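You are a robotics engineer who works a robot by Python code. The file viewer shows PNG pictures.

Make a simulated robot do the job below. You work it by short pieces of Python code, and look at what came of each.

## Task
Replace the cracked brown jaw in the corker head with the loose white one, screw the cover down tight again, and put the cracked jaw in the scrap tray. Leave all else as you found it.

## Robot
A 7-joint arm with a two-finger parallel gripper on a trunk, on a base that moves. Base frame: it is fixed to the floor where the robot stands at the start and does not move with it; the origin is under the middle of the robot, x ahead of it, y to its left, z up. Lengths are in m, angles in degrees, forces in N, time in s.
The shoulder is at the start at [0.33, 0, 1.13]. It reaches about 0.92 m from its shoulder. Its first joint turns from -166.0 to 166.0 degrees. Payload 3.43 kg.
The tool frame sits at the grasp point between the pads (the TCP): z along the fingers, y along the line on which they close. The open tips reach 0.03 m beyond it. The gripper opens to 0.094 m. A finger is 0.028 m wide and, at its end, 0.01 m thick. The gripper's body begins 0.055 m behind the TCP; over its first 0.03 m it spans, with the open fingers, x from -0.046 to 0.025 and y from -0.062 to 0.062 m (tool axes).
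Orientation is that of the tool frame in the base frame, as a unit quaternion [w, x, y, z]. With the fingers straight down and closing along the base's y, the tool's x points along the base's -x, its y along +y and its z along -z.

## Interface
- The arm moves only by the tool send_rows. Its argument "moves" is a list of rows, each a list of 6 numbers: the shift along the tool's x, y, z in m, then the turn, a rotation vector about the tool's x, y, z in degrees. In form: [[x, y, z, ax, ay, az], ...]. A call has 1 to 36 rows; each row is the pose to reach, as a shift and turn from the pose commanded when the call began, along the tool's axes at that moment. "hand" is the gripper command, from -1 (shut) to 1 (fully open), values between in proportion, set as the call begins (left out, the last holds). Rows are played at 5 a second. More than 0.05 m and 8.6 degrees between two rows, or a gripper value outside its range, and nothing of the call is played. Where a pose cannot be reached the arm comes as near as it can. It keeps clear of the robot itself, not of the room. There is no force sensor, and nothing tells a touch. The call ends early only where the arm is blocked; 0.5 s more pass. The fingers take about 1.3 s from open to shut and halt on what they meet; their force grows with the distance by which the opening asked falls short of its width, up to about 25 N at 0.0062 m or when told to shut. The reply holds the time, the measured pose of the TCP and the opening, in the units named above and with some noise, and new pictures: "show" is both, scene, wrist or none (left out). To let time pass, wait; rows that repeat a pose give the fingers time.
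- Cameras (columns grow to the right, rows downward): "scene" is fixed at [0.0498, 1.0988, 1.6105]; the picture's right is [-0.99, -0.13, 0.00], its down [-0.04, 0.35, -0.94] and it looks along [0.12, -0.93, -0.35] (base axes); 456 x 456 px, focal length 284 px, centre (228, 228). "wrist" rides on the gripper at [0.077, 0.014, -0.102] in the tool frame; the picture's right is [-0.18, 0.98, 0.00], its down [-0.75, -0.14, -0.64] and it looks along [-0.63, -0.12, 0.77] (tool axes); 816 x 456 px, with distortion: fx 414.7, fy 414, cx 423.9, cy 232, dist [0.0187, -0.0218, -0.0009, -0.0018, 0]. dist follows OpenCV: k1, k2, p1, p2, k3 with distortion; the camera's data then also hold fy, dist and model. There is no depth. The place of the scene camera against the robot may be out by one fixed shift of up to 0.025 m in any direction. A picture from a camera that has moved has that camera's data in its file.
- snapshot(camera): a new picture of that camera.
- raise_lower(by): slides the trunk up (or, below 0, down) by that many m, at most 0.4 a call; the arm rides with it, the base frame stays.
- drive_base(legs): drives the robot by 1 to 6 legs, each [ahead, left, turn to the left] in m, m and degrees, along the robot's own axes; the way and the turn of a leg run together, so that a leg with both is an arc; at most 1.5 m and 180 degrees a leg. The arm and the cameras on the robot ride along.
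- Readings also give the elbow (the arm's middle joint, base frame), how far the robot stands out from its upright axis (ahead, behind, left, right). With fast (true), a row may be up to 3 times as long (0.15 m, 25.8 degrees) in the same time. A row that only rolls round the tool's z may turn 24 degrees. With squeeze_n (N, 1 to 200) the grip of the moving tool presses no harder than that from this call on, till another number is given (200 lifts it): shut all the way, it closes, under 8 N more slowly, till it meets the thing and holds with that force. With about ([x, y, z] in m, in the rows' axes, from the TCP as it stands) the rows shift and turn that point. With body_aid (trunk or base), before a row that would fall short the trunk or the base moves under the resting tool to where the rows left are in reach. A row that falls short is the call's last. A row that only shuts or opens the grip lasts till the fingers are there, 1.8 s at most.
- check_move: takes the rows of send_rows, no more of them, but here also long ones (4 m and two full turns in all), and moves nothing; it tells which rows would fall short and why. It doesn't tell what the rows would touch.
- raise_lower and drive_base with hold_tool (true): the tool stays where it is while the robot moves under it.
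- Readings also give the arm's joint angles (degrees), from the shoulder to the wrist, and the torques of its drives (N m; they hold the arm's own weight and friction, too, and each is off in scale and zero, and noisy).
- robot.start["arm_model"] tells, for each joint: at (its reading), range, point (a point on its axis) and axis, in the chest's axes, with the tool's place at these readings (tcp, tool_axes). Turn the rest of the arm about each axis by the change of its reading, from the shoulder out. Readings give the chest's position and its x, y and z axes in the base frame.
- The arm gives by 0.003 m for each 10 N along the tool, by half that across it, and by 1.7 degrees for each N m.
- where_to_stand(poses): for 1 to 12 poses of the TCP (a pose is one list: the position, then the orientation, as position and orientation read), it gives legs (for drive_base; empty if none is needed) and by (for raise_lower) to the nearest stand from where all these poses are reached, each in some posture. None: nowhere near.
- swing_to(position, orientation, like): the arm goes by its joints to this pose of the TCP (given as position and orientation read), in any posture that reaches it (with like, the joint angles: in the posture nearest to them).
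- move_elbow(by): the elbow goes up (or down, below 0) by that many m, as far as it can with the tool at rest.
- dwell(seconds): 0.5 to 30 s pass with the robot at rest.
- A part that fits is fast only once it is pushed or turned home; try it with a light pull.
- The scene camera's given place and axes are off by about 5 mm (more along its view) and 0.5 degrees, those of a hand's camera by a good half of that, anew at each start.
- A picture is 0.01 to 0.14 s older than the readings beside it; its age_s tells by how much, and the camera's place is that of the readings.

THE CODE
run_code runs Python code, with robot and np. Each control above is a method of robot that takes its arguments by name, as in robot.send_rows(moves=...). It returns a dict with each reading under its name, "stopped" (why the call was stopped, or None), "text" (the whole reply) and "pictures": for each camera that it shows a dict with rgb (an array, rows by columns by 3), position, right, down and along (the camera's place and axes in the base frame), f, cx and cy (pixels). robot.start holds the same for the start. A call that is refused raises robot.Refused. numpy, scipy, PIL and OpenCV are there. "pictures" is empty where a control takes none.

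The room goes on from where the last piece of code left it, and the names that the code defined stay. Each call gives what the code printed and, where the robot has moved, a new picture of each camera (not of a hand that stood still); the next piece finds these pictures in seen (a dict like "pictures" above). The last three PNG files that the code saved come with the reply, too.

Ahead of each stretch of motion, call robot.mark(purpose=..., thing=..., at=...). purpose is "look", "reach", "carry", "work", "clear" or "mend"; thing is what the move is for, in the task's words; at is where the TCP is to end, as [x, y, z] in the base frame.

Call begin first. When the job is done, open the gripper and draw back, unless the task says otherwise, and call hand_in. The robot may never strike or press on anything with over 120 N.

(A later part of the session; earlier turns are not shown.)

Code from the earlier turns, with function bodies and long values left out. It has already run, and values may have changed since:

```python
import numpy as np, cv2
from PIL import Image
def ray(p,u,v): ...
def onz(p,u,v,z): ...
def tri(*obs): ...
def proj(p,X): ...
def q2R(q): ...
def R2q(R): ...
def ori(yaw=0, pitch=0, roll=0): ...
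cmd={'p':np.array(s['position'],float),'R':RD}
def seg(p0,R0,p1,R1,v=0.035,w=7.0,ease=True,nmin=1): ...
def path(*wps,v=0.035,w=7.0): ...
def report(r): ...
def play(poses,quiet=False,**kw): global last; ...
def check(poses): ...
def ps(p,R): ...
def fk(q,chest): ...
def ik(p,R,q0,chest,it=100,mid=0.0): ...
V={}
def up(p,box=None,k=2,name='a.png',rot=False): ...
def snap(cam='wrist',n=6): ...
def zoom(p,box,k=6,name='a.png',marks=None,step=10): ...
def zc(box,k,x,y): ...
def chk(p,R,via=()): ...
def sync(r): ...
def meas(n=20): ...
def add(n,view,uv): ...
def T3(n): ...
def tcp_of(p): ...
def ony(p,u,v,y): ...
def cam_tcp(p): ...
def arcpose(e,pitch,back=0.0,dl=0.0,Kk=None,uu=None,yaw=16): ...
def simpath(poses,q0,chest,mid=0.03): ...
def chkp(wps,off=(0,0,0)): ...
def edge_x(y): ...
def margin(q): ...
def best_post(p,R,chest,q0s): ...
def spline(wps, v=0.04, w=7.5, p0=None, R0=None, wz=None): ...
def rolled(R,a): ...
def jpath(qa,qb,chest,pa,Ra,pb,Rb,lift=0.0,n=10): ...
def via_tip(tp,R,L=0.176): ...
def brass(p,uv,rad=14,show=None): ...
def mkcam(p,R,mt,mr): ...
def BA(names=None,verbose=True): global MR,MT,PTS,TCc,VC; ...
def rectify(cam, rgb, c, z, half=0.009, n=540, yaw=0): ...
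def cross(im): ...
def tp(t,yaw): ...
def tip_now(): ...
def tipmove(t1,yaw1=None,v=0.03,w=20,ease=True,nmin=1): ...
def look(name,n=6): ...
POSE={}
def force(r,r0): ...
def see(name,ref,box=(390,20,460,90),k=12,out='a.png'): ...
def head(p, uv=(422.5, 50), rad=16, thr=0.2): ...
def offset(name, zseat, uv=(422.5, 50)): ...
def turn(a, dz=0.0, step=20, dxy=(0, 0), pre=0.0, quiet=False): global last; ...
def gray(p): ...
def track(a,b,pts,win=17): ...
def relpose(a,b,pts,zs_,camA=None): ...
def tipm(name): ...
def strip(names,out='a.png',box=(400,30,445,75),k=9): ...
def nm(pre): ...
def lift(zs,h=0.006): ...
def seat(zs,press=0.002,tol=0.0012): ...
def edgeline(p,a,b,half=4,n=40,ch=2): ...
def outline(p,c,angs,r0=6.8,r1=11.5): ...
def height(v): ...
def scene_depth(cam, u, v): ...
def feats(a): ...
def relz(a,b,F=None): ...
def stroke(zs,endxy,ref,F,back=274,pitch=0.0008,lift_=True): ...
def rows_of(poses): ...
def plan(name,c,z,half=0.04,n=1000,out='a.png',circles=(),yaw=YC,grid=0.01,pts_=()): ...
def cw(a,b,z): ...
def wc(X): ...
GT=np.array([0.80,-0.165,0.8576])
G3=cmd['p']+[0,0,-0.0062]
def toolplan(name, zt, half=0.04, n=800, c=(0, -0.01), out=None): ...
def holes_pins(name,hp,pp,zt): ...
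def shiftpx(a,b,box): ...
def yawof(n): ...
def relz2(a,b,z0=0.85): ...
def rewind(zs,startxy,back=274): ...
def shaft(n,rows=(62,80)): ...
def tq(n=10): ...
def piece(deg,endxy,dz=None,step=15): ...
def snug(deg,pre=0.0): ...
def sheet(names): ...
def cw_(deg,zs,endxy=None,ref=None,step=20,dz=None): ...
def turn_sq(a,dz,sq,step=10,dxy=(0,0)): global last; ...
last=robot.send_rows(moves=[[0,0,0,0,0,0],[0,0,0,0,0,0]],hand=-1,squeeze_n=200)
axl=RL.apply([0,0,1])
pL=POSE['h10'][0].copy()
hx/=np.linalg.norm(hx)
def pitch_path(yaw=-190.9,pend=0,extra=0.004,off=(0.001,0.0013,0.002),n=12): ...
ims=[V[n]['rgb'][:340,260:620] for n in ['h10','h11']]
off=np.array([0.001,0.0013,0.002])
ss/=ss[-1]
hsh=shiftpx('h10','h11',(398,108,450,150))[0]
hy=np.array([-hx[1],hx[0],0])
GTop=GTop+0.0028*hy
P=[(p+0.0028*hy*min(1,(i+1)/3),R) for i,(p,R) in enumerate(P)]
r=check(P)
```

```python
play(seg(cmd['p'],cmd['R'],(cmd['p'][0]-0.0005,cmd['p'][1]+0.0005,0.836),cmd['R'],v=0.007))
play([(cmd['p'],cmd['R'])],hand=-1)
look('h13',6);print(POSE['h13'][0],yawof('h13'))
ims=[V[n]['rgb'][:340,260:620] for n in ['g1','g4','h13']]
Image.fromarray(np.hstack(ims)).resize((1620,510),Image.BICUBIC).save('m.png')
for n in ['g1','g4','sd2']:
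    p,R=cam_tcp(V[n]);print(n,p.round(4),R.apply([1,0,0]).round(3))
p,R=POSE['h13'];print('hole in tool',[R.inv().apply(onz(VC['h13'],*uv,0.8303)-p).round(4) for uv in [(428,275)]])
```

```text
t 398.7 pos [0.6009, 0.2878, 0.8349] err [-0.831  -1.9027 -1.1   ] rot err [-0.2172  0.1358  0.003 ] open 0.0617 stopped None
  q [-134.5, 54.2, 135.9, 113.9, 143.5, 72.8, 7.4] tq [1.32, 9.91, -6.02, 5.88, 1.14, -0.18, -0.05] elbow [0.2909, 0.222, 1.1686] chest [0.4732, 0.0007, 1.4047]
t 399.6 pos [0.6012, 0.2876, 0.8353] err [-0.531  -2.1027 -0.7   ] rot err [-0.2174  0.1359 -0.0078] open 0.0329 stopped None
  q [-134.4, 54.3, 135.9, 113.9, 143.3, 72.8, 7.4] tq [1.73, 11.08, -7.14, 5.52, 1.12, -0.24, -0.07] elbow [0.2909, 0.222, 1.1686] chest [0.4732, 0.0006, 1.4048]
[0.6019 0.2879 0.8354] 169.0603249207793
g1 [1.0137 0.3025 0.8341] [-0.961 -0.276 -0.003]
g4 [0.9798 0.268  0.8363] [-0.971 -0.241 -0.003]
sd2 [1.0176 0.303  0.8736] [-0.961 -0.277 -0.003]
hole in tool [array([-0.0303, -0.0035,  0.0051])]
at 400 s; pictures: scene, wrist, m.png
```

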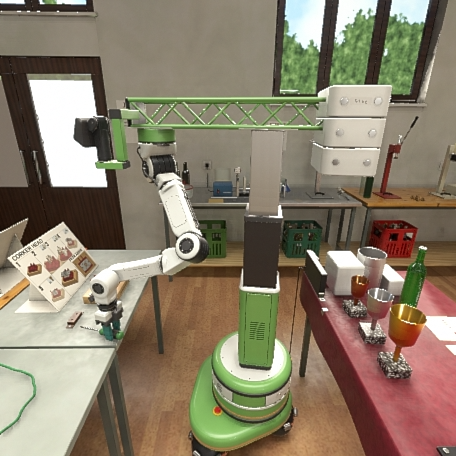

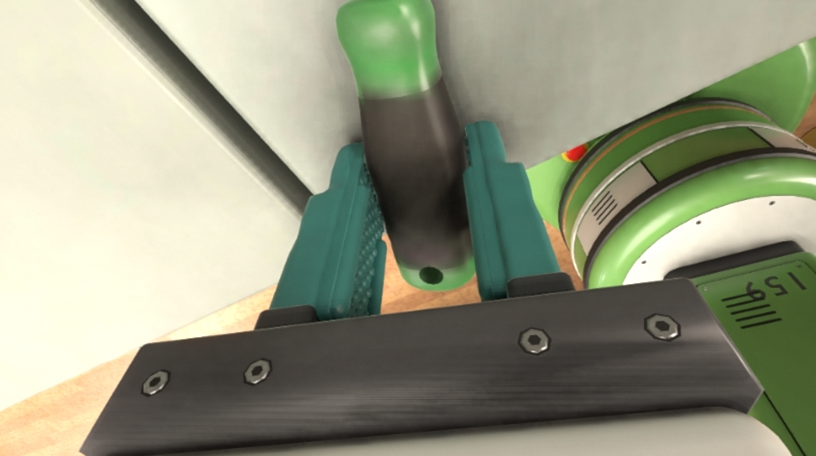

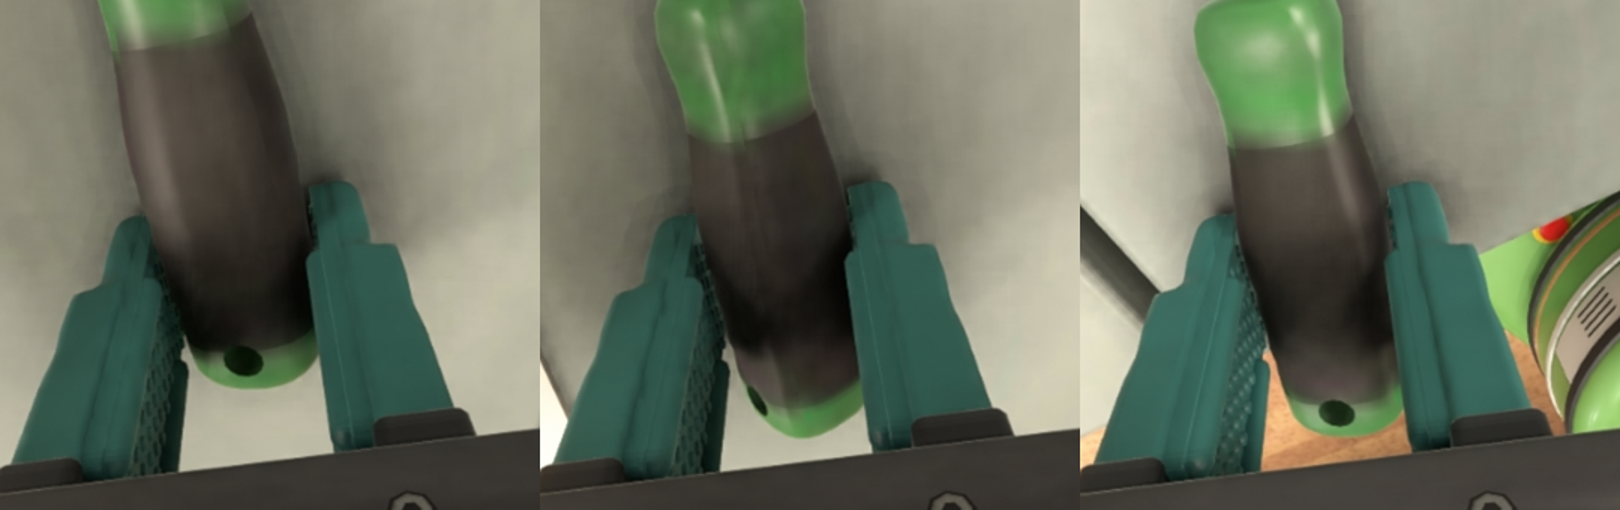

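```python
def q_(R):
    x,y,z,w=R.as_quat();return [float(w),float(x),float(y),float(z)]
GF=np.array([0.9954,0.2972,0.8354])
poses=[list(map(float,GF))+q_(ori(16)),[0.799,-0.1665,0.858]+q_(ori(8.5)),[1.17,-0.31,0.865]+q_(ori(8.5))]
for ps in ([poses[0]],[poses[2]],poses):
    print(robot.where_to_stand(poses=ps)['text'])
print(last['text'])
s=snap('scene',6);Image.fromarray(s['rgb']).resize((1368,1368),Image.BICUBIC).save('s.png');SC=s
ims=[V[n]['rgb'] for n in ['h6','e139','e103','M0']]
Image.fromarray(np.vstack([np.hstack(ims[:2]),np.hstack(ims[2:])])).save('m.png')
```

```text
legs: [[0.075, 0.075, 0.0]]
by: -0.1
legs: [[0.3, -0.075, 0.0]]
by: 0.0
legs: [[0.225, -0.075, 0.0]]
by: -0.1
clock: 399.6
position: [0.6012, 0.2876, 0.8353]
orientation: [0.002, 0.995, -0.095, -0.001]
opening: 0.0329
joint angles: [-134.4, 54.3, 135.9, 113.9, 143.3, 72.8, 7.4]
joint torques: [1.73, 11.08, -7.14, 5.52, 1.12, -0.24, -0.07]
elbow: [0.2909, 0.222, 1.1686]
joints allow a turn about the tool's z of: [180.0, -210.0]
trunk travel left (down, up): [-0.601, 0.009]
robot x, y, heading: [0.1415, 0.0005, 0.1]
stands out: [0.559, 0.45, 0.34, 0.29]
chest position: [0.4732, 0.0006, 1.4048]
chest axes: [[1.0, 0.0014, -0.0001], [-0.0014, 1.0, -0.0001], [0.0001, 0.0001, 1.0]]
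at 400 s; pictures: scene, wrist, s.png, m.png
```

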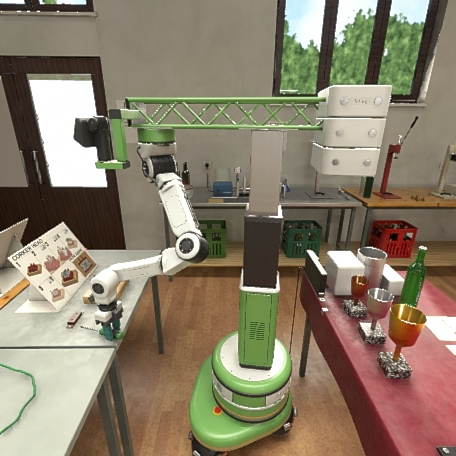

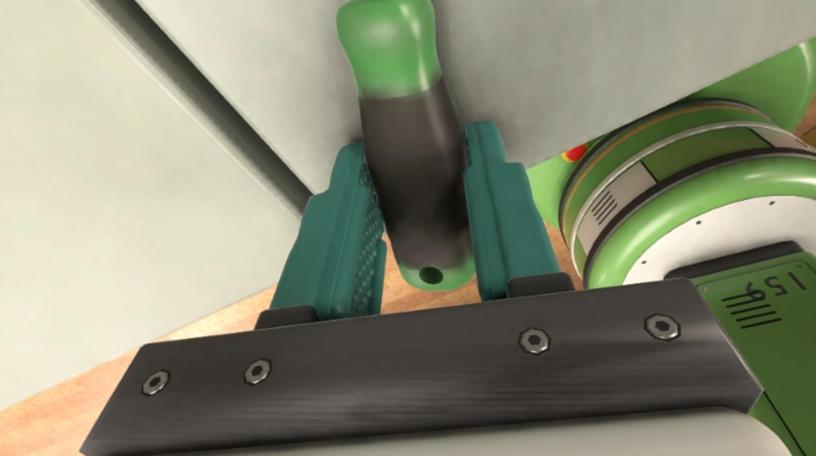

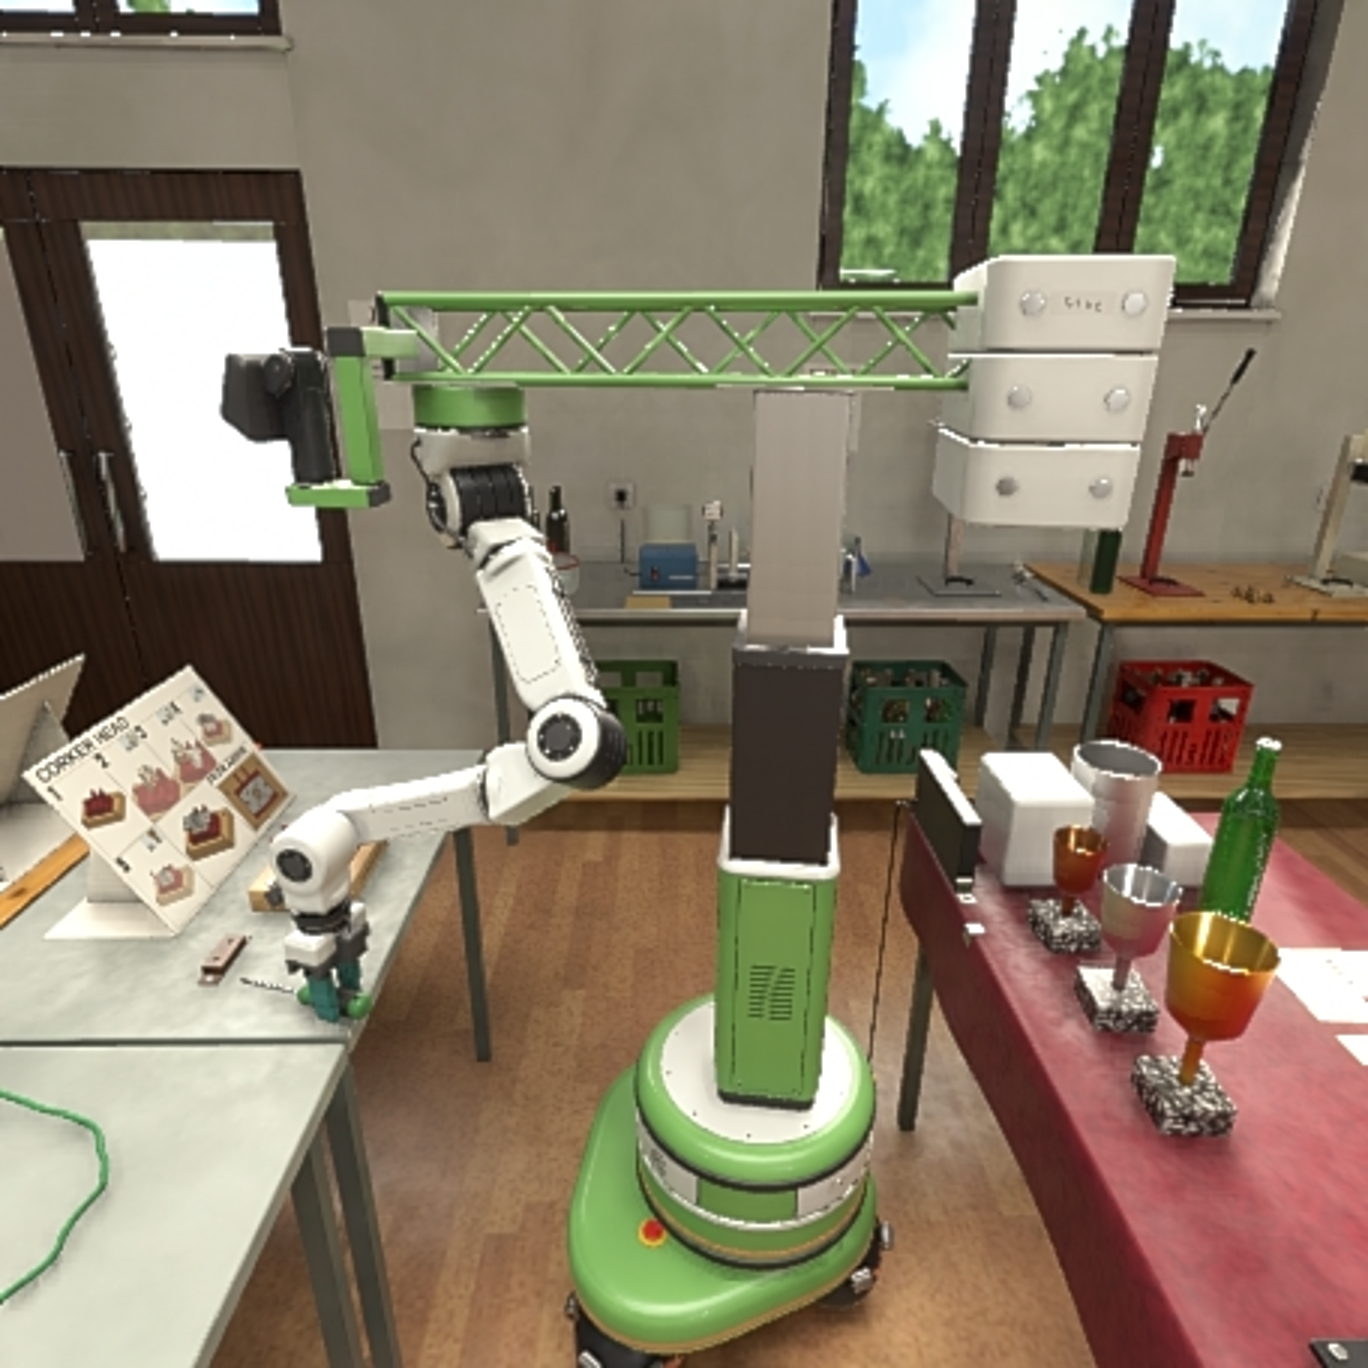

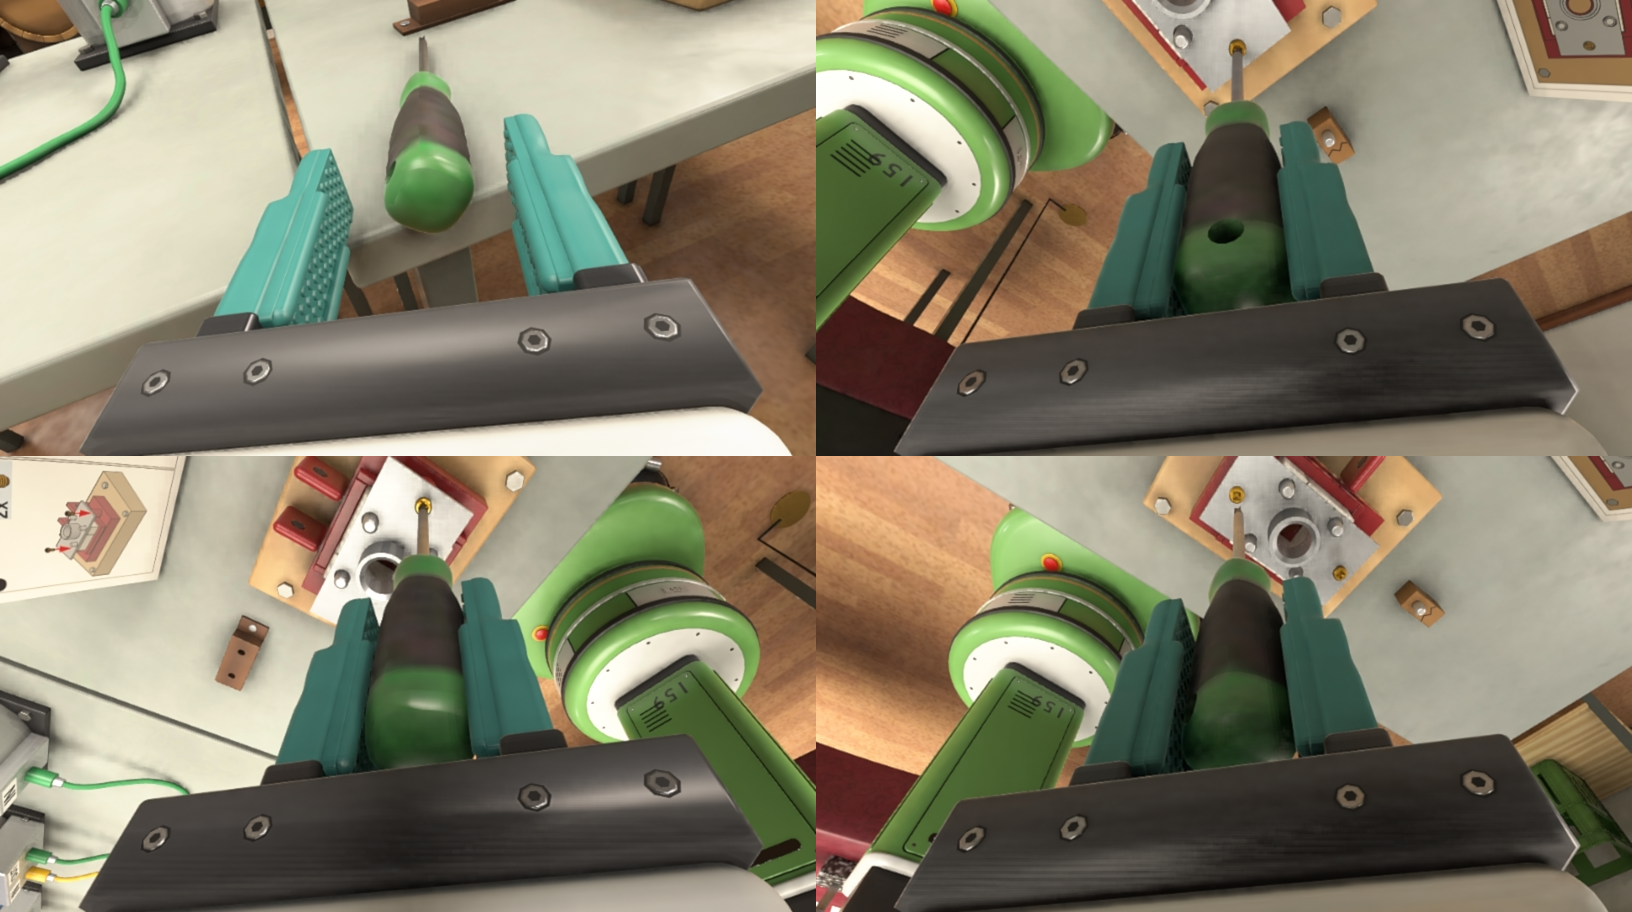

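```python
ch0=np.array(last['chest position']);p0=cmd['p'].copy()
def carry(sgn,dz_tr=-0.09):
    y0=-190.9;y1=16 if sgn>0 else -344
    f=lambda s:ori(y0+(y1-y0)*s)
    A=[(p0+[0,0,0.03],f(0),0.02),((0.63,0.29,0.93),f(0.1)),((0.69,0.295,0.98),f(0.35)),((0.76,0.30,1.0),f(0.6)),((0.85,0.30,1.0),f(0.85)),((0.90,0.298,0.995),f(0.95))]
    B=[((0.97,0.297,0.89),f(1)),(GF+[0,0,0.02],f(1),0.02)]
    return A,B
for sgn in (1,-1):
    A,B=carry(sgn);PA=spline(A,v=0.04,w=8.0);print(sgn,len(PA));check(PA)
    o1=simpath(PA,last['joint angles'],ch0)
    PB=spline(B,v=0.03,p0=PA[-1][0]+[0,0,-0.09],R0=PA[-1][1]);o2=simpath(PB,o1[-1][0],ch0+[0,0,-0.09])
    PC=spline([((0.97,0.28,0.93),ori(16)),((0.80,0.12,1.0),ori(12)),((0.79,-0.1,0.99),ori(8.5)),((0.799,-0.1665,0.858),ori(8.5))],p0=PB[-1][0],R0=PB[-1][1]);o3=simpath(PC,o2[-1][0],ch0+[0,0,-0.09])
    for o in o1[4::6]+[o1[-1],o2[-1]]+o3[5::6]+[o3[-1]]: print('   ',np.round(o[0]),np.round(o[1],3),np.round(o[2],3),np.round(o[3],3))
print('far leg',onz(SC,161,353,0.0),'base front',onz(SC,190,410,0.15),onz(SC,200,368,0.15))
```

```text
1 29
every row is in reach
    [-125.   68.  131.  127.  134.   75.  -26.] 0.0 [0.304 0.291 1.243] [0.629 0.29  1.134]
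    [-116.   71.  122.  129.  125.   79.  -77.] 0.0 [0.351 0.324 1.266] [0.682 0.294 1.181]
    [-107.   70.  114.  124.  120.   83. -124.] 0.0 [0.405 0.338 1.262] [0.741 0.299 1.203]
    [ -97.   62.  103.  114.  121.   90. -167.] 0.0 [0.472 0.326 1.223] [0.814 0.3   1.205]
    [ -55.   29.   39.   92.  161.  115. -172.] 0.009 [0.609 0.157 1.095] [0.9   0.298 1.2  ]
    [ -55.   29.   39.   92.  161.  115. -172.] 0.009 [0.609 0.157 1.095] [0.9   0.298 1.2  ]
    [ -34.   39.   19.   61.  164.   98. -172.] 0.049 [0.698 0.134 1.049] [0.995 0.297 1.057]
    [ -34.   24.   18.  111.  164.  115. -172.] 0.148 [0.633 0.093 0.991] [0.883 0.211 1.188]
    [  -6.    8.   25.  147.  164.  115. -172.] 0.365 [ 0.557 -0.007  0.952] [ 0.756 -0.026  1.226]
    [  20.   -1.   20.  130.  164.  115. -172.] 0.366 [ 0.497 -0.022  0.944] [ 0.758 -0.16   1.111]
    [  14.   -3.   24.  121.  164.  111. -172.] 0.339 [ 0.486 -0.018  0.943] [ 0.773 -0.162  1.052]
-1 22
every row is in reach
    [-119.   75.  133.  128.  131.   69.    8.] 0.0 [0.326 0.321 1.284] [0.638 0.29  1.145]
    [-105.   83.  125.  127.  119.   68.   48.] 0.0 [0.406 0.361 1.336] [0.713 0.297 1.195]
    [-91.  83. 119. 116. 110.  68.  93.] 0.0 [0.498 0.367 1.342] [0.806 0.3   1.205]
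    [-77.  82. 115. 100. 104.  67. 129.] 0.0 [0.587 0.348 1.335] [0.9   0.298 1.2  ]
    [-60.  74. 110.  72. 100.  66. 147.] 0.0 [0.681 0.288 1.2  ] [0.995 0.297 1.06 ]
    [-79.  87. 110. 118. 103.  74. 124.] 0.0 [0.58  0.356 1.28 ] [0.881 0.22  1.183]
    [-67.  85. 114. 146. 113.  81.  88.] 0.0 [0.65  0.325 1.267] [0.793 0.02  1.203]
    [-35.  76. 121. 132. 122.  78.  67.] 0.0 [0.781 0.18  1.204] [ 0.795 -0.152  1.118]
    [-32.  71. 126. 124. 127.  74.  68.] 0.0 [0.78  0.158 1.173] [ 0.799 -0.166  1.063]
far leg [ 0.7518 -0.4695  0.    ] base front [0.3917 0.0448 0.15  ] [ 0.3991 -0.2352  0.15  ]
at 400 s; pictures: scene, wrist
```

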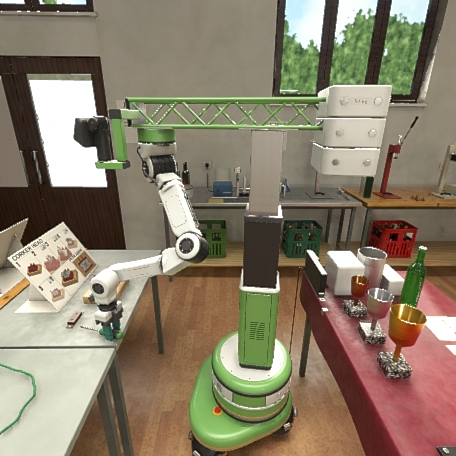

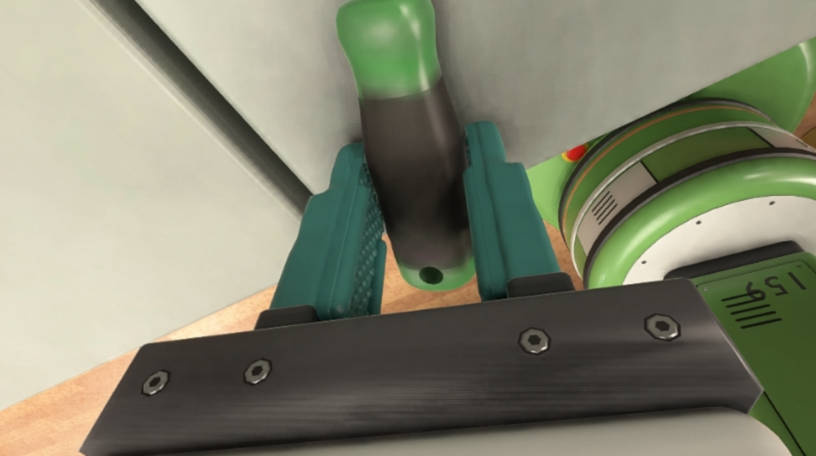

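```python
robot.mark(purpose='carry',thing='screwdriver back to its place',at=[float(x) for x in GF])
y0=-190.9;y1=-344;f=lambda s:ori(y0+(y1-y0)*s)
A=[(p0+[0,0,0.03],f(0),0.02),((0.635,0.29,0.93),f(0.1)),((0.71,0.295,0.975),f(0.36)),((0.80,0.298,0.99),f(0.64)),((0.90,0.298,0.99),f(0.9)),((0.975,0.297,0.985),f(1))]
PA=spline(A,v=0.04,w=8.0);r=check(PA)
if 'every row' in r['text']:
    play(PA);c0_=np.array(last['chest position'])
    if not last['stopped']:
        last=robot.raise_lower(by=-0.09);cmd['p']=cmd['p']+[0,0,last['chest position'][2]-c0_[2]];report(last)
        look('F1',4);print(POSE['F1'][0])
```

```text
every row is in reach
t 404.8 pos [0.9749, 0.297, 0.9821] err [-0.1  0.  -2.9] rot err [-0.3246 -0.1614 -0.1289] open 0.0328 stopped None
  q [-64.9, 79.0, 111.8, 82.6, 98.5, 67.0, 142.9] tq [1.7, 21.92, -9.75, 0.08, 0.95, 0.09, -0.01] elbow [0.6546, 0.3149, 1.3205] chest [0.4728, 0.0005, 1.4032]
t 406.4 pos [0.9739, 0.2976, 0.8922] err [-1.1  0.6 -7.8] rot err [-0.3405 -0.0479 -0.0154] open 0.0328 stopped None
  q [-65.0, 78.4, 111.5, 82.2, 99.1, 67.3, 143.0] tq [1.9, 21.01, -9.43, 0.14, 1.16, -0.13, -0.03] elbow [0.6571, 0.3117, 1.2281] chest [0.4727, 0.0018, 1.3182]
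[0.9746 0.2972 0.8928]
at 406 s; pictures: scene, wrist
```

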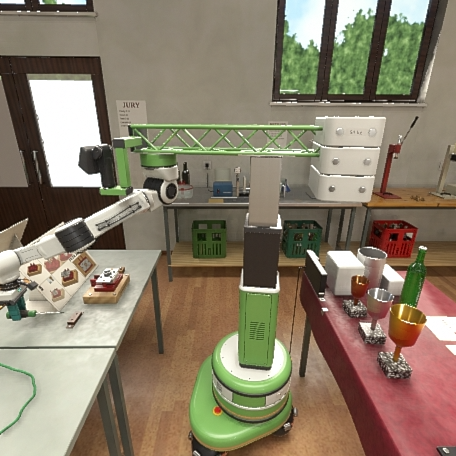

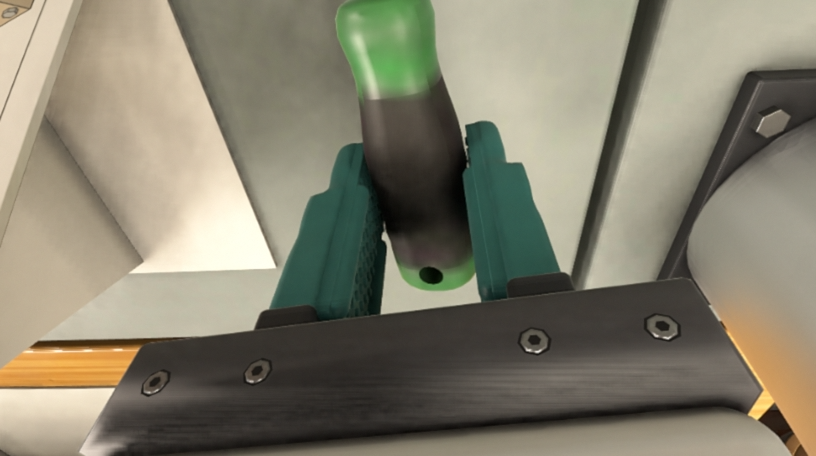

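```python
cmd['p'][2]=0.895
f0=last
P=spline([((0.992,0.297,0.862),ori(16)),((GF[0]+0.0008,GF[1],0.8368),ori(16),0.009)],v=0.02);r=check(P)
if 'every row' in r['text']:
    play(P);look('F2',4);print(POSE['F2'][0],force(last,f0),shiftpx('h13','F2',(395,200,465,295)),shiftpx('h13','F2',(350,10,435,130)))
    ims=[V[n]['rgb'] for n in ['g1','F2']];Image.fromarray(np.hstack(ims)).save('m.png')
```

```text
every row is in reach
t 408.1 pos [0.9962, 0.2975, 0.8358] err [ 0.   0.3 -1. ] rot err [-0.3565  0.0657 -0.0154] open 0.0328 stopped None
  q [-57.7, 72.6, 112.2, 67.6, 98.6, 63.4, 148.9] tq [1.43, 21.04, -7.27, 0.39, 1.07, -0.47, -0.07] elbow [0.6861, 0.28, 1.1906] chest [0.4724, 0.0017, 1.3184]
[0.996  0.2974 0.8354] (2.5036001206179814, array([-0.47,  0.03,  2.16,  0.25, -0.09, -0.34, -0.04])) (array([-0.36, -0.13], dtype=float32), 0.954) (array([-13.48,   3.74], dtype=float32), 0.806)
at 408 s; pictures: scene, wrist, m.png
```

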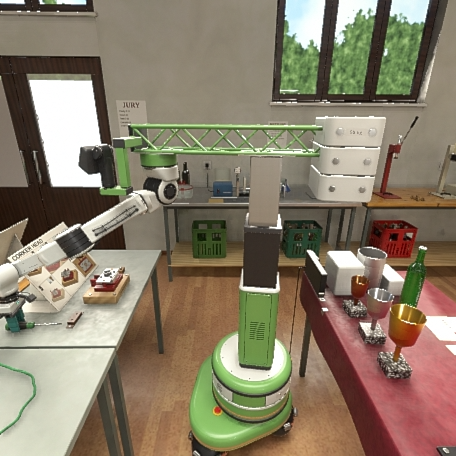

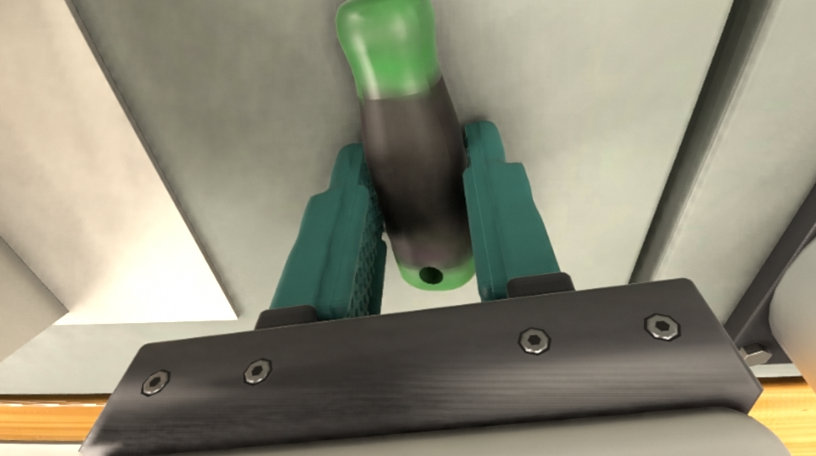

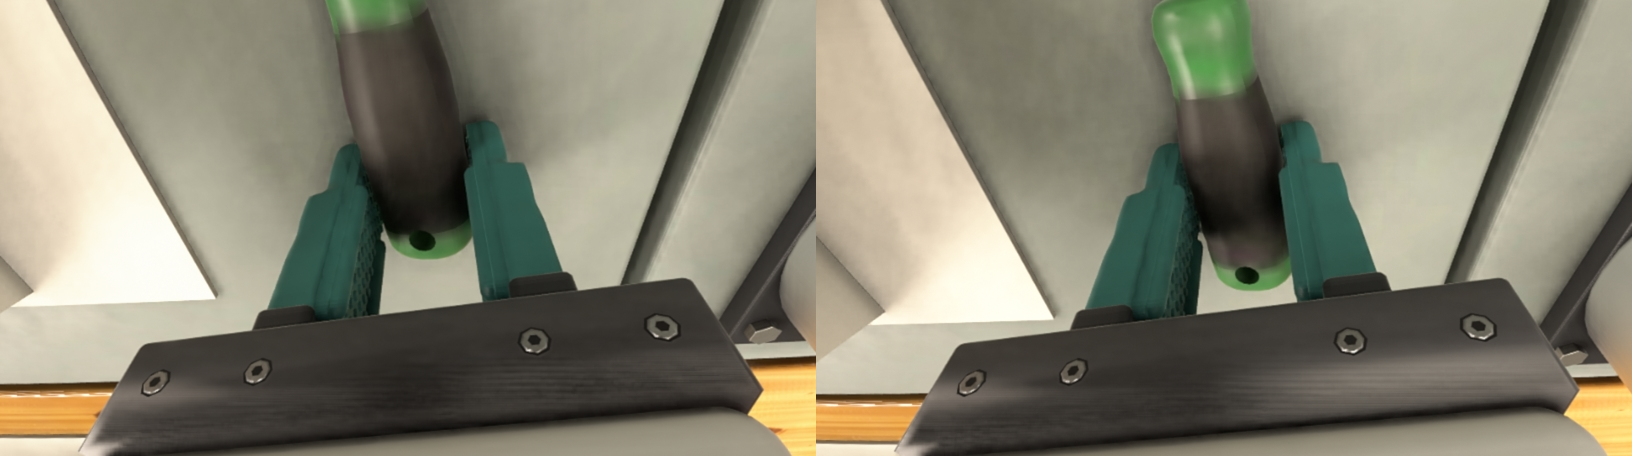

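```python
robot.mark(purpose='clear',thing='screwdriver',at=[0.985,0.295,0.895])
play([(cmd['p'],cmd['R'])],hand=0.2,quiet=True)
look('F3',4);print(shiftpx('F2','F3',(400,200,460,295)))
p0=cmd['p'].copy()
P=spline([(p0+[0,0,0.03],ori(16),0.02),((0.96,0.288,0.915),ori(16)),((0.85,0.24,0.975),ori(14)),((0.775,0.11,0.99),ori(11)),((0.755,-0.002,0.985),ori(8.5))],v=0.04)
r=check(P)
if 'every row' in r['text']:
    robot.mark(purpose='reach',thing='cracked jaw',at=[0.799,-0.1665,0.858])
    play(P);look('F4',8);print(POSE['F4'][0])
    ims=[V[n]['rgb'][0:250,200:640] for n in ['top1','F4']]
    Image.fromarray(np.hstack(ims)).resize((1760,500),Image.BICUBIC).save('m.png')
    Image.fromarray(V['F3']['rgb']).save('a.png')
```

```text
(array([-1.09,  4.74], dtype=float32), 0.988)
would fall short: row 13, 14, 15 (row 13: joint 4, 6 at its end (1 is at the shoulder); short by 0.035 m and 1.0 degrees; another posture of the arm reaches the last pose; with body_aid the robot looks for a place from which the rows are in reach)
at 409 s; pictures: scene, wrist
```

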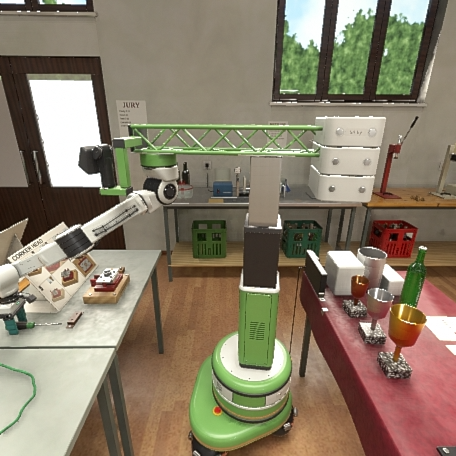

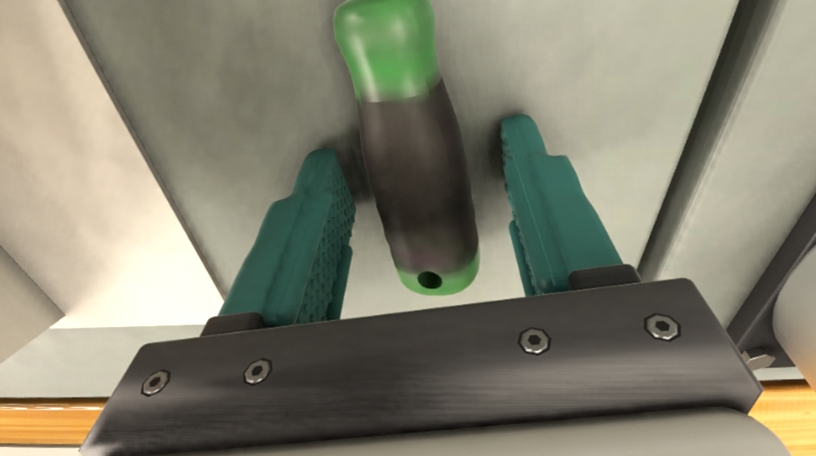

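```python
for xm,zm in [(0.785,0.965),(0.80,0.965),(0.815,0.965)]:
    P=spline([(p0+[0,0,0.03],ori(16),0.02),((0.96,0.288,0.915),ori(16)),((0.865,0.235,0.96),ori(14)),((xm+0.008,0.115,zm+0.003),ori(11)),((xm,0.0,zm),ori(8.5))],v=0.04)
    P2=spline([((xm,-0.10,zm-0.003),ori(8.5)),((0.799,-0.16,0.925),ori(8.5)),((0.799,-0.1665,0.86),ori(8.5))],p0=P[-1][0],R0=P[-1][1])
    r=check(P+P2)
    if 'every row' in r['text']: break
if 'every row' in r['text']:
    robot.mark(purpose='reach',thing='cracked jaw',at=[0.799,-0.1665,0.858])
    play(P);look('F4',8);print(xm,POSE['F4'][0])
    ims=[plan(n,cw(0,0,0.8935),0.8935,0.075,850,None) for n in ['top1','F4']]
    Image.fromarray(np.hstack(ims)).save('m.png')
```

```text
every row is in reach
t 412.5 pos [0.7833, 0.0013, 0.9608] err [-1.7  1.3 -4.2] rot err [ 0.1398 -0.3344  0.104 ] open 0.0565 stopped None
  q [-67.1, 73.6, 117.6, 144.2, 122.0, 88.2, 89.8] tq [0.59, 12.45, -8.06, 4.82, 1.05, -0.04, -0.05] elbow [0.6405, 0.3127, 1.1957] chest [0.4743, 0.0012, 1.3176]
0.785 [0.7834 0.0011 0.9608]
at 413 s; pictures: scene, wrist, m.png
```

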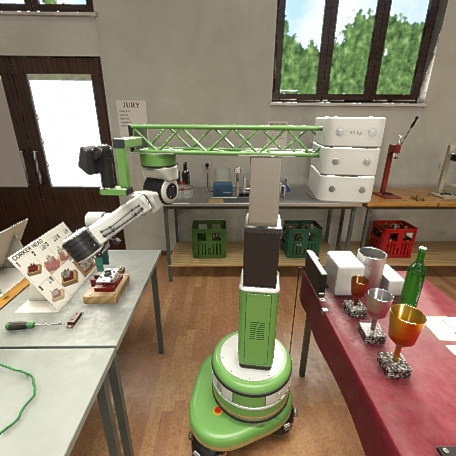

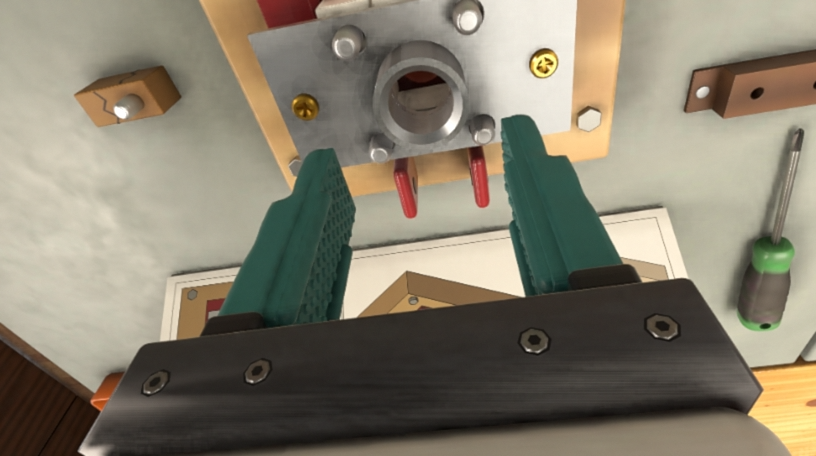

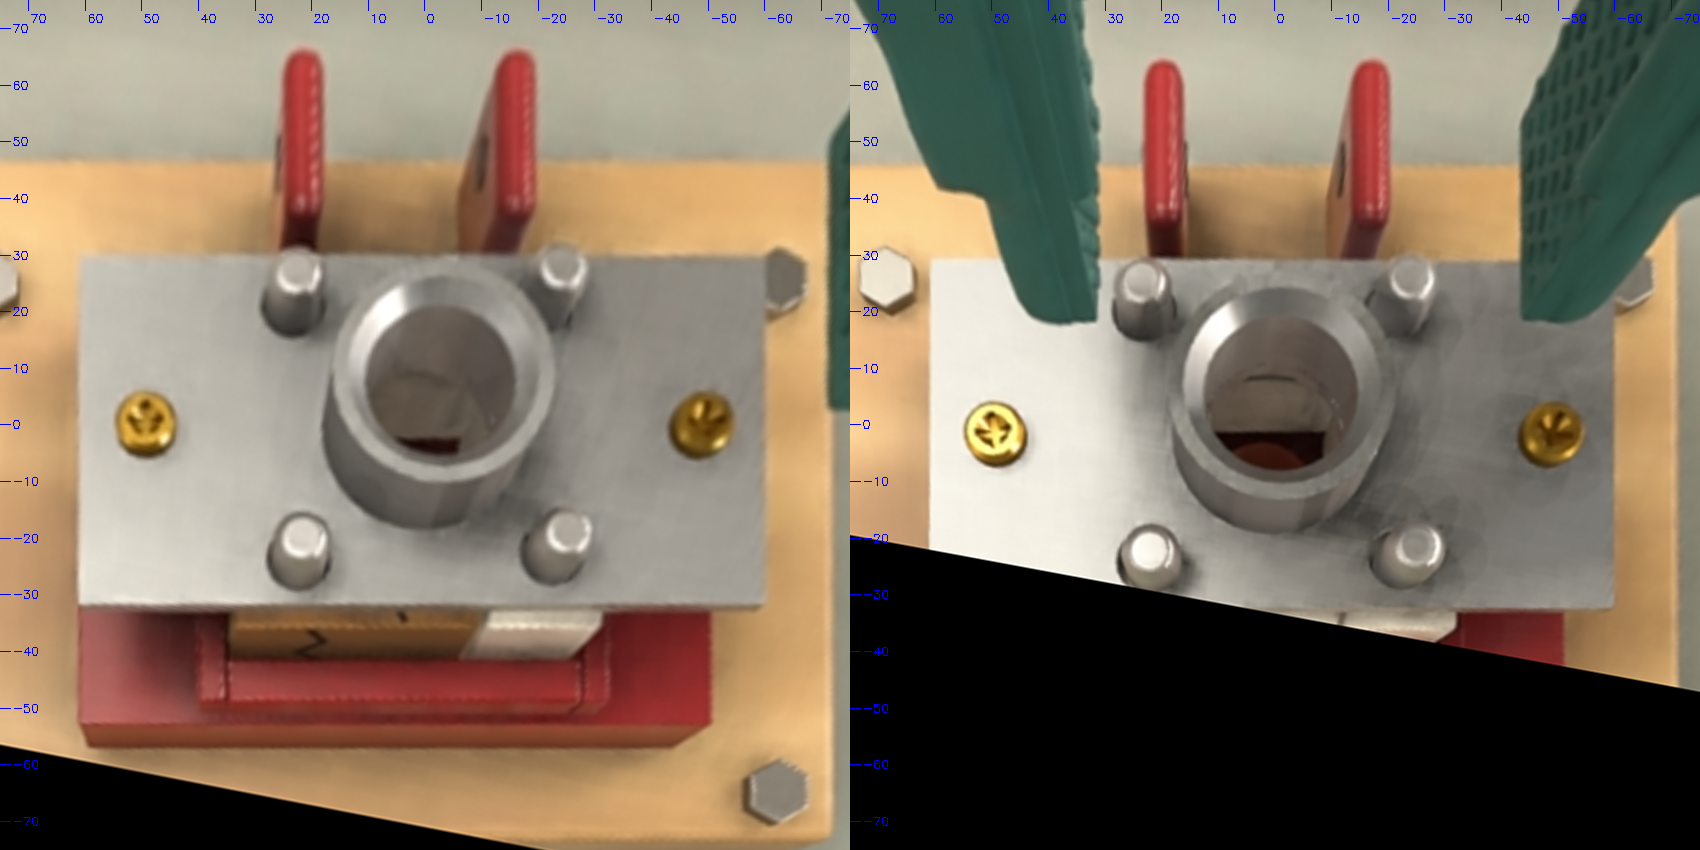

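```python
print(onz(VC['F4'],122,112,0.840),GT,G3)
P=spline([((0.787,-0.10,0.96),ori(8.5)),((0.798,-0.158,0.925),ori(8.5)),((0.8,-0.1665,0.882),ori(8.5),0.02)],v=0.035);r=check(P)
if 'every row' in r['text']:
    play(P,hand=-0.4);look('F5',6);print(POSE['F5'][0])
    plan('F5',np.array([0.799,-0.1665,0.84]),0.840,0.04,800,'a.png',pts_=[POSE['F5'][0]])
```

```text
[ 0.7981 -0.166   0.84  ] [ 0.8    -0.165   0.8576] [ 0.8    -0.165   0.8574]
every row is in reach
t 414.9 pos [0.7994, -0.1655, 0.8803] err [-0.6  1.  -1.7] rot err [0.    0.    0.104] open 0.0276 stopped None
  q [-38.5, 60.7, 117.6, 126.4, 129.3, 88.0, 75.5] tq [1.17, 11.74, -8.1, 5.41, 1.17, -0.09, 0.02] elbow [0.7381, 0.1715, 1.1174] chest [0.4744, 0.0011, 1.3174]
[ 0.7993 -0.1654  0.8799]
at 415 s; pictures: scene, wrist, a.png
```

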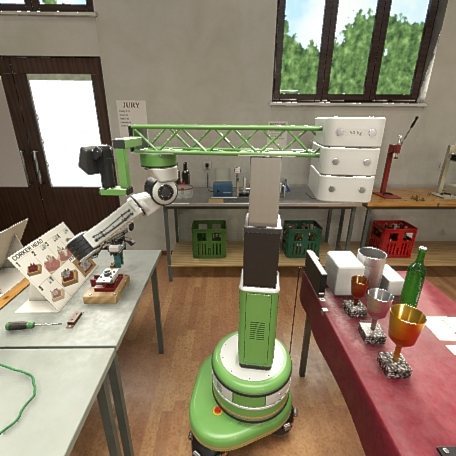

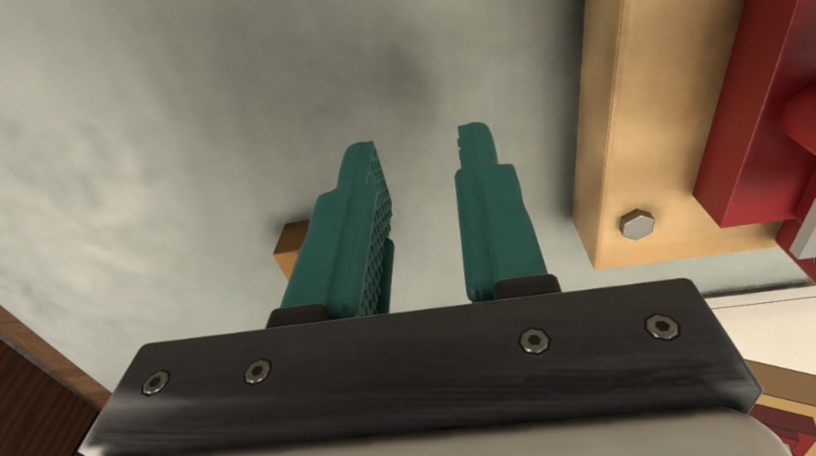

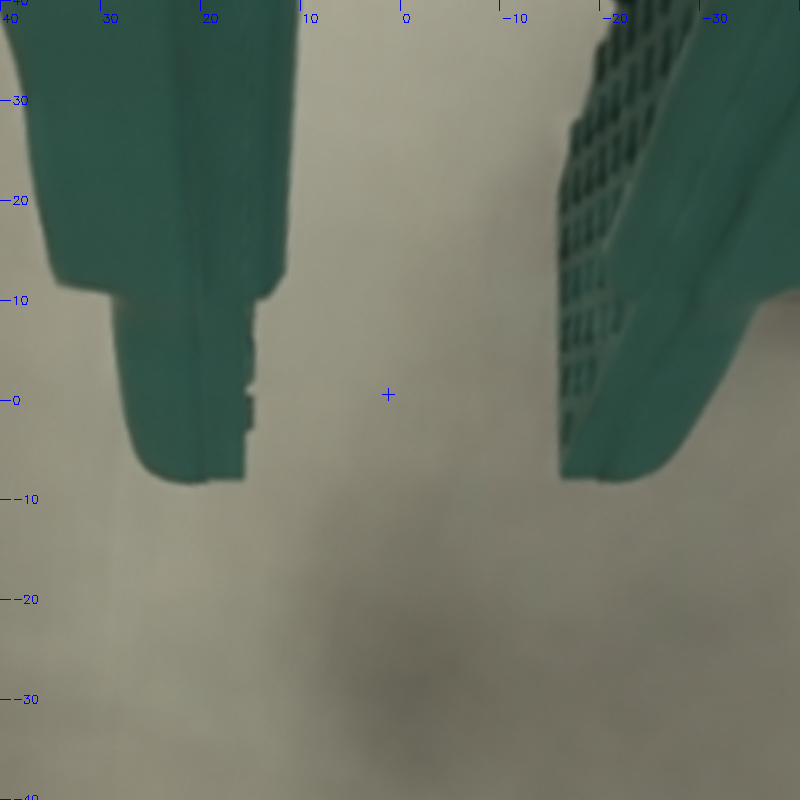

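```python
for uv in [(275,255),(285,224),(308,221),(290,278)]: print(uv,onz(VC['F5'],*uv,0.826).round(4),onz(VC['F5'],*uv,0.801).round(4))
for uv in [(75,95),(143,78),(162,113),(96,125),(163,67),(180,97)]: print('F4',uv,onz(VC['F4'],*uv,0.826).round(4))
s=snap('scene',8);zoom(s,(60,235,170,320),12,'s.png')
zoom(V['F5'],(250,190,420,330),7,'z.png')
print(last['text'])
```

```text
(275, 255) [ 0.8631 -0.2425  0.826 ] [ 0.8862 -0.2556  0.801 ]
(285, 224) [ 0.8432 -0.2324  0.826 ] [ 0.863  -0.2438  0.801 ]
(308, 221) [ 0.8417 -0.2211  0.826 ] [ 0.8613 -0.2307  0.801 ]
(290, 278) [ 0.88  -0.239  0.826] [ 0.9059 -0.2515  0.801 ]
F4 (75, 95) [ 0.7928 -0.1988  0.826 ]
F4 (143, 78) [ 0.7847 -0.155   0.826 ]
F4 (162, 113) [ 0.8055 -0.1536  0.826 ]
F4 (96, 125) [ 0.8116 -0.1967  0.826 ]
F4 (163, 67) [ 0.7792 -0.1412  0.826 ]
F4 (180, 97) [ 0.7963 -0.1389  0.826 ]
clock: 414.9
position: [0.7994, -0.1655, 0.8803]
orientation: [0.0, -0.075, 0.997, 0.0]
opening: 0.0276
joint angles: [-38.5, 60.7, 117.6, 126.4, 129.3, 88.0, 75.5]
joint torques: [1.17, 11.74, -8.1, 5.41, 1.17, -0.09, 0.02]
elbow: [0.7381, 0.1715, 1.1174]
joints allow a turn about the tool's z of: [120.0, -270.0]
trunk travel left (down, up): [-0.511, 0.099]
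robot x, y, heading: [0.1415, 0.0005, 0.1]
stands out: [0.705, 0.45, 0.29, 0.29]
chest position: [0.4744, 0.0011, 1.3174]
chest axes: [[1.0, 0.0014, -0.0002], [-0.0014, 1.0, -0.0001], [0.0002, 0.0001, 1.0]]
at 415 s; pictures: s.png, z.png
```

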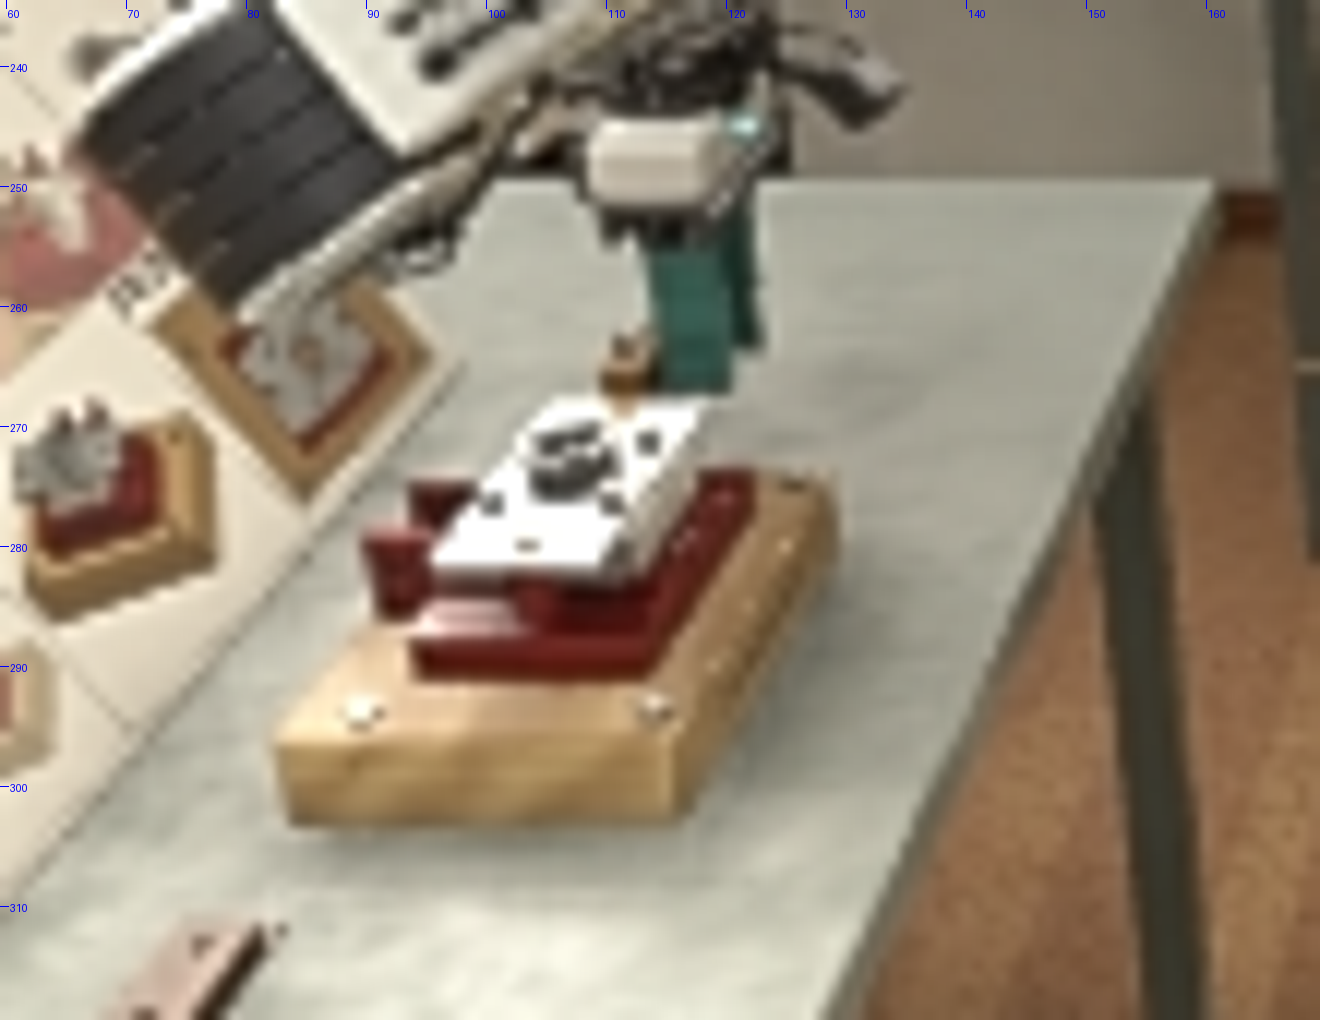

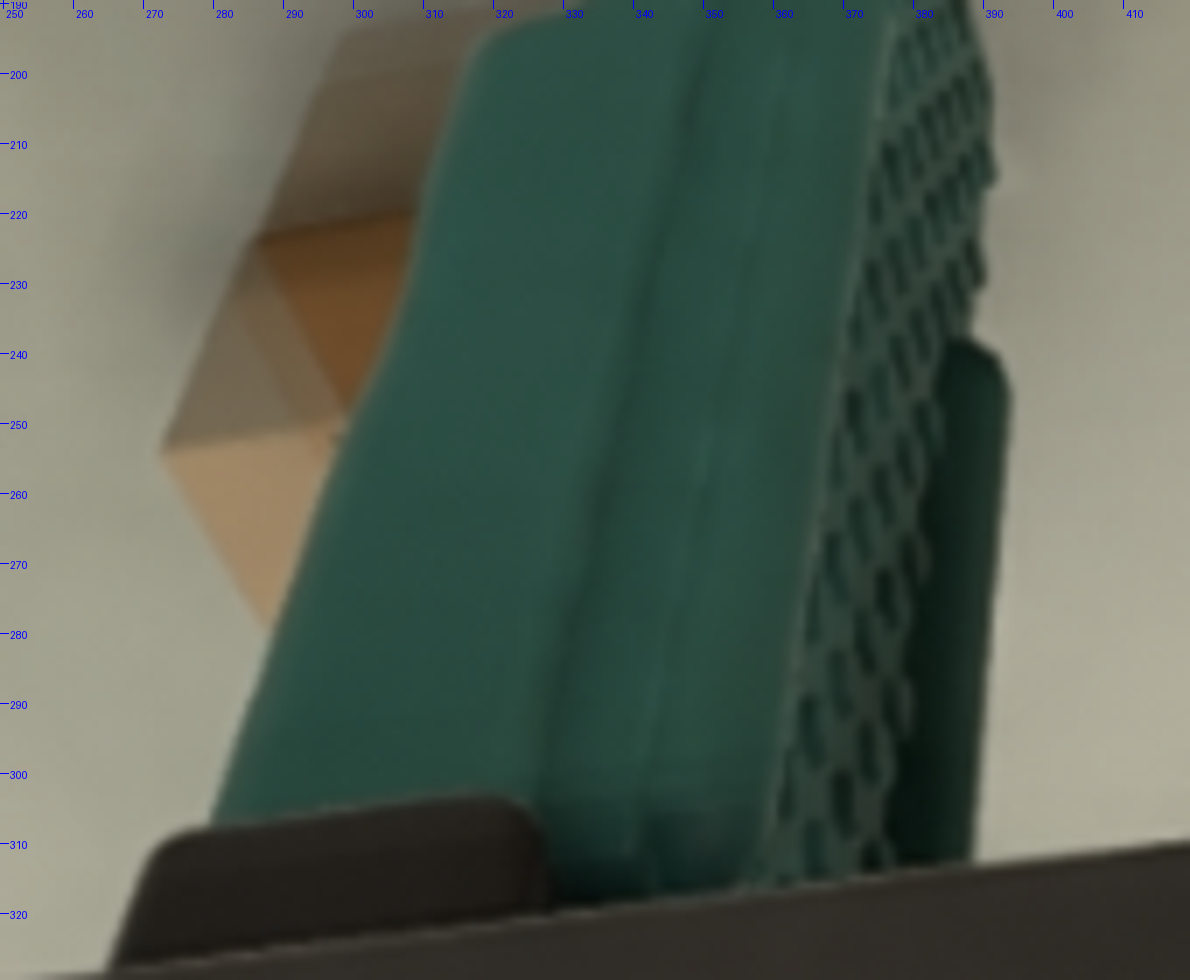

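```python
a=robot.snapshot(camera='wrist');print(a['text'][:300])
import time
ims=[a['pictures']['wrist']['rgb'][150:340,220:460]]
for i in range(2):
    b=robot.snapshot(camera='wrist');ims.append(b['pictures']['wrist']['rgb'][150:340,220:460]);print(b['taken'])
ims.append(seen['wrist']['rgb'][150:340,220:460])
Image.fromarray(np.vstack([np.hstack(ims[:2]),np.hstack(ims[2:])])).resize((1440,1140),Image.BICUBIC).save('z.png')
```

```text
taken
at 415 s; pictures: z.png
```

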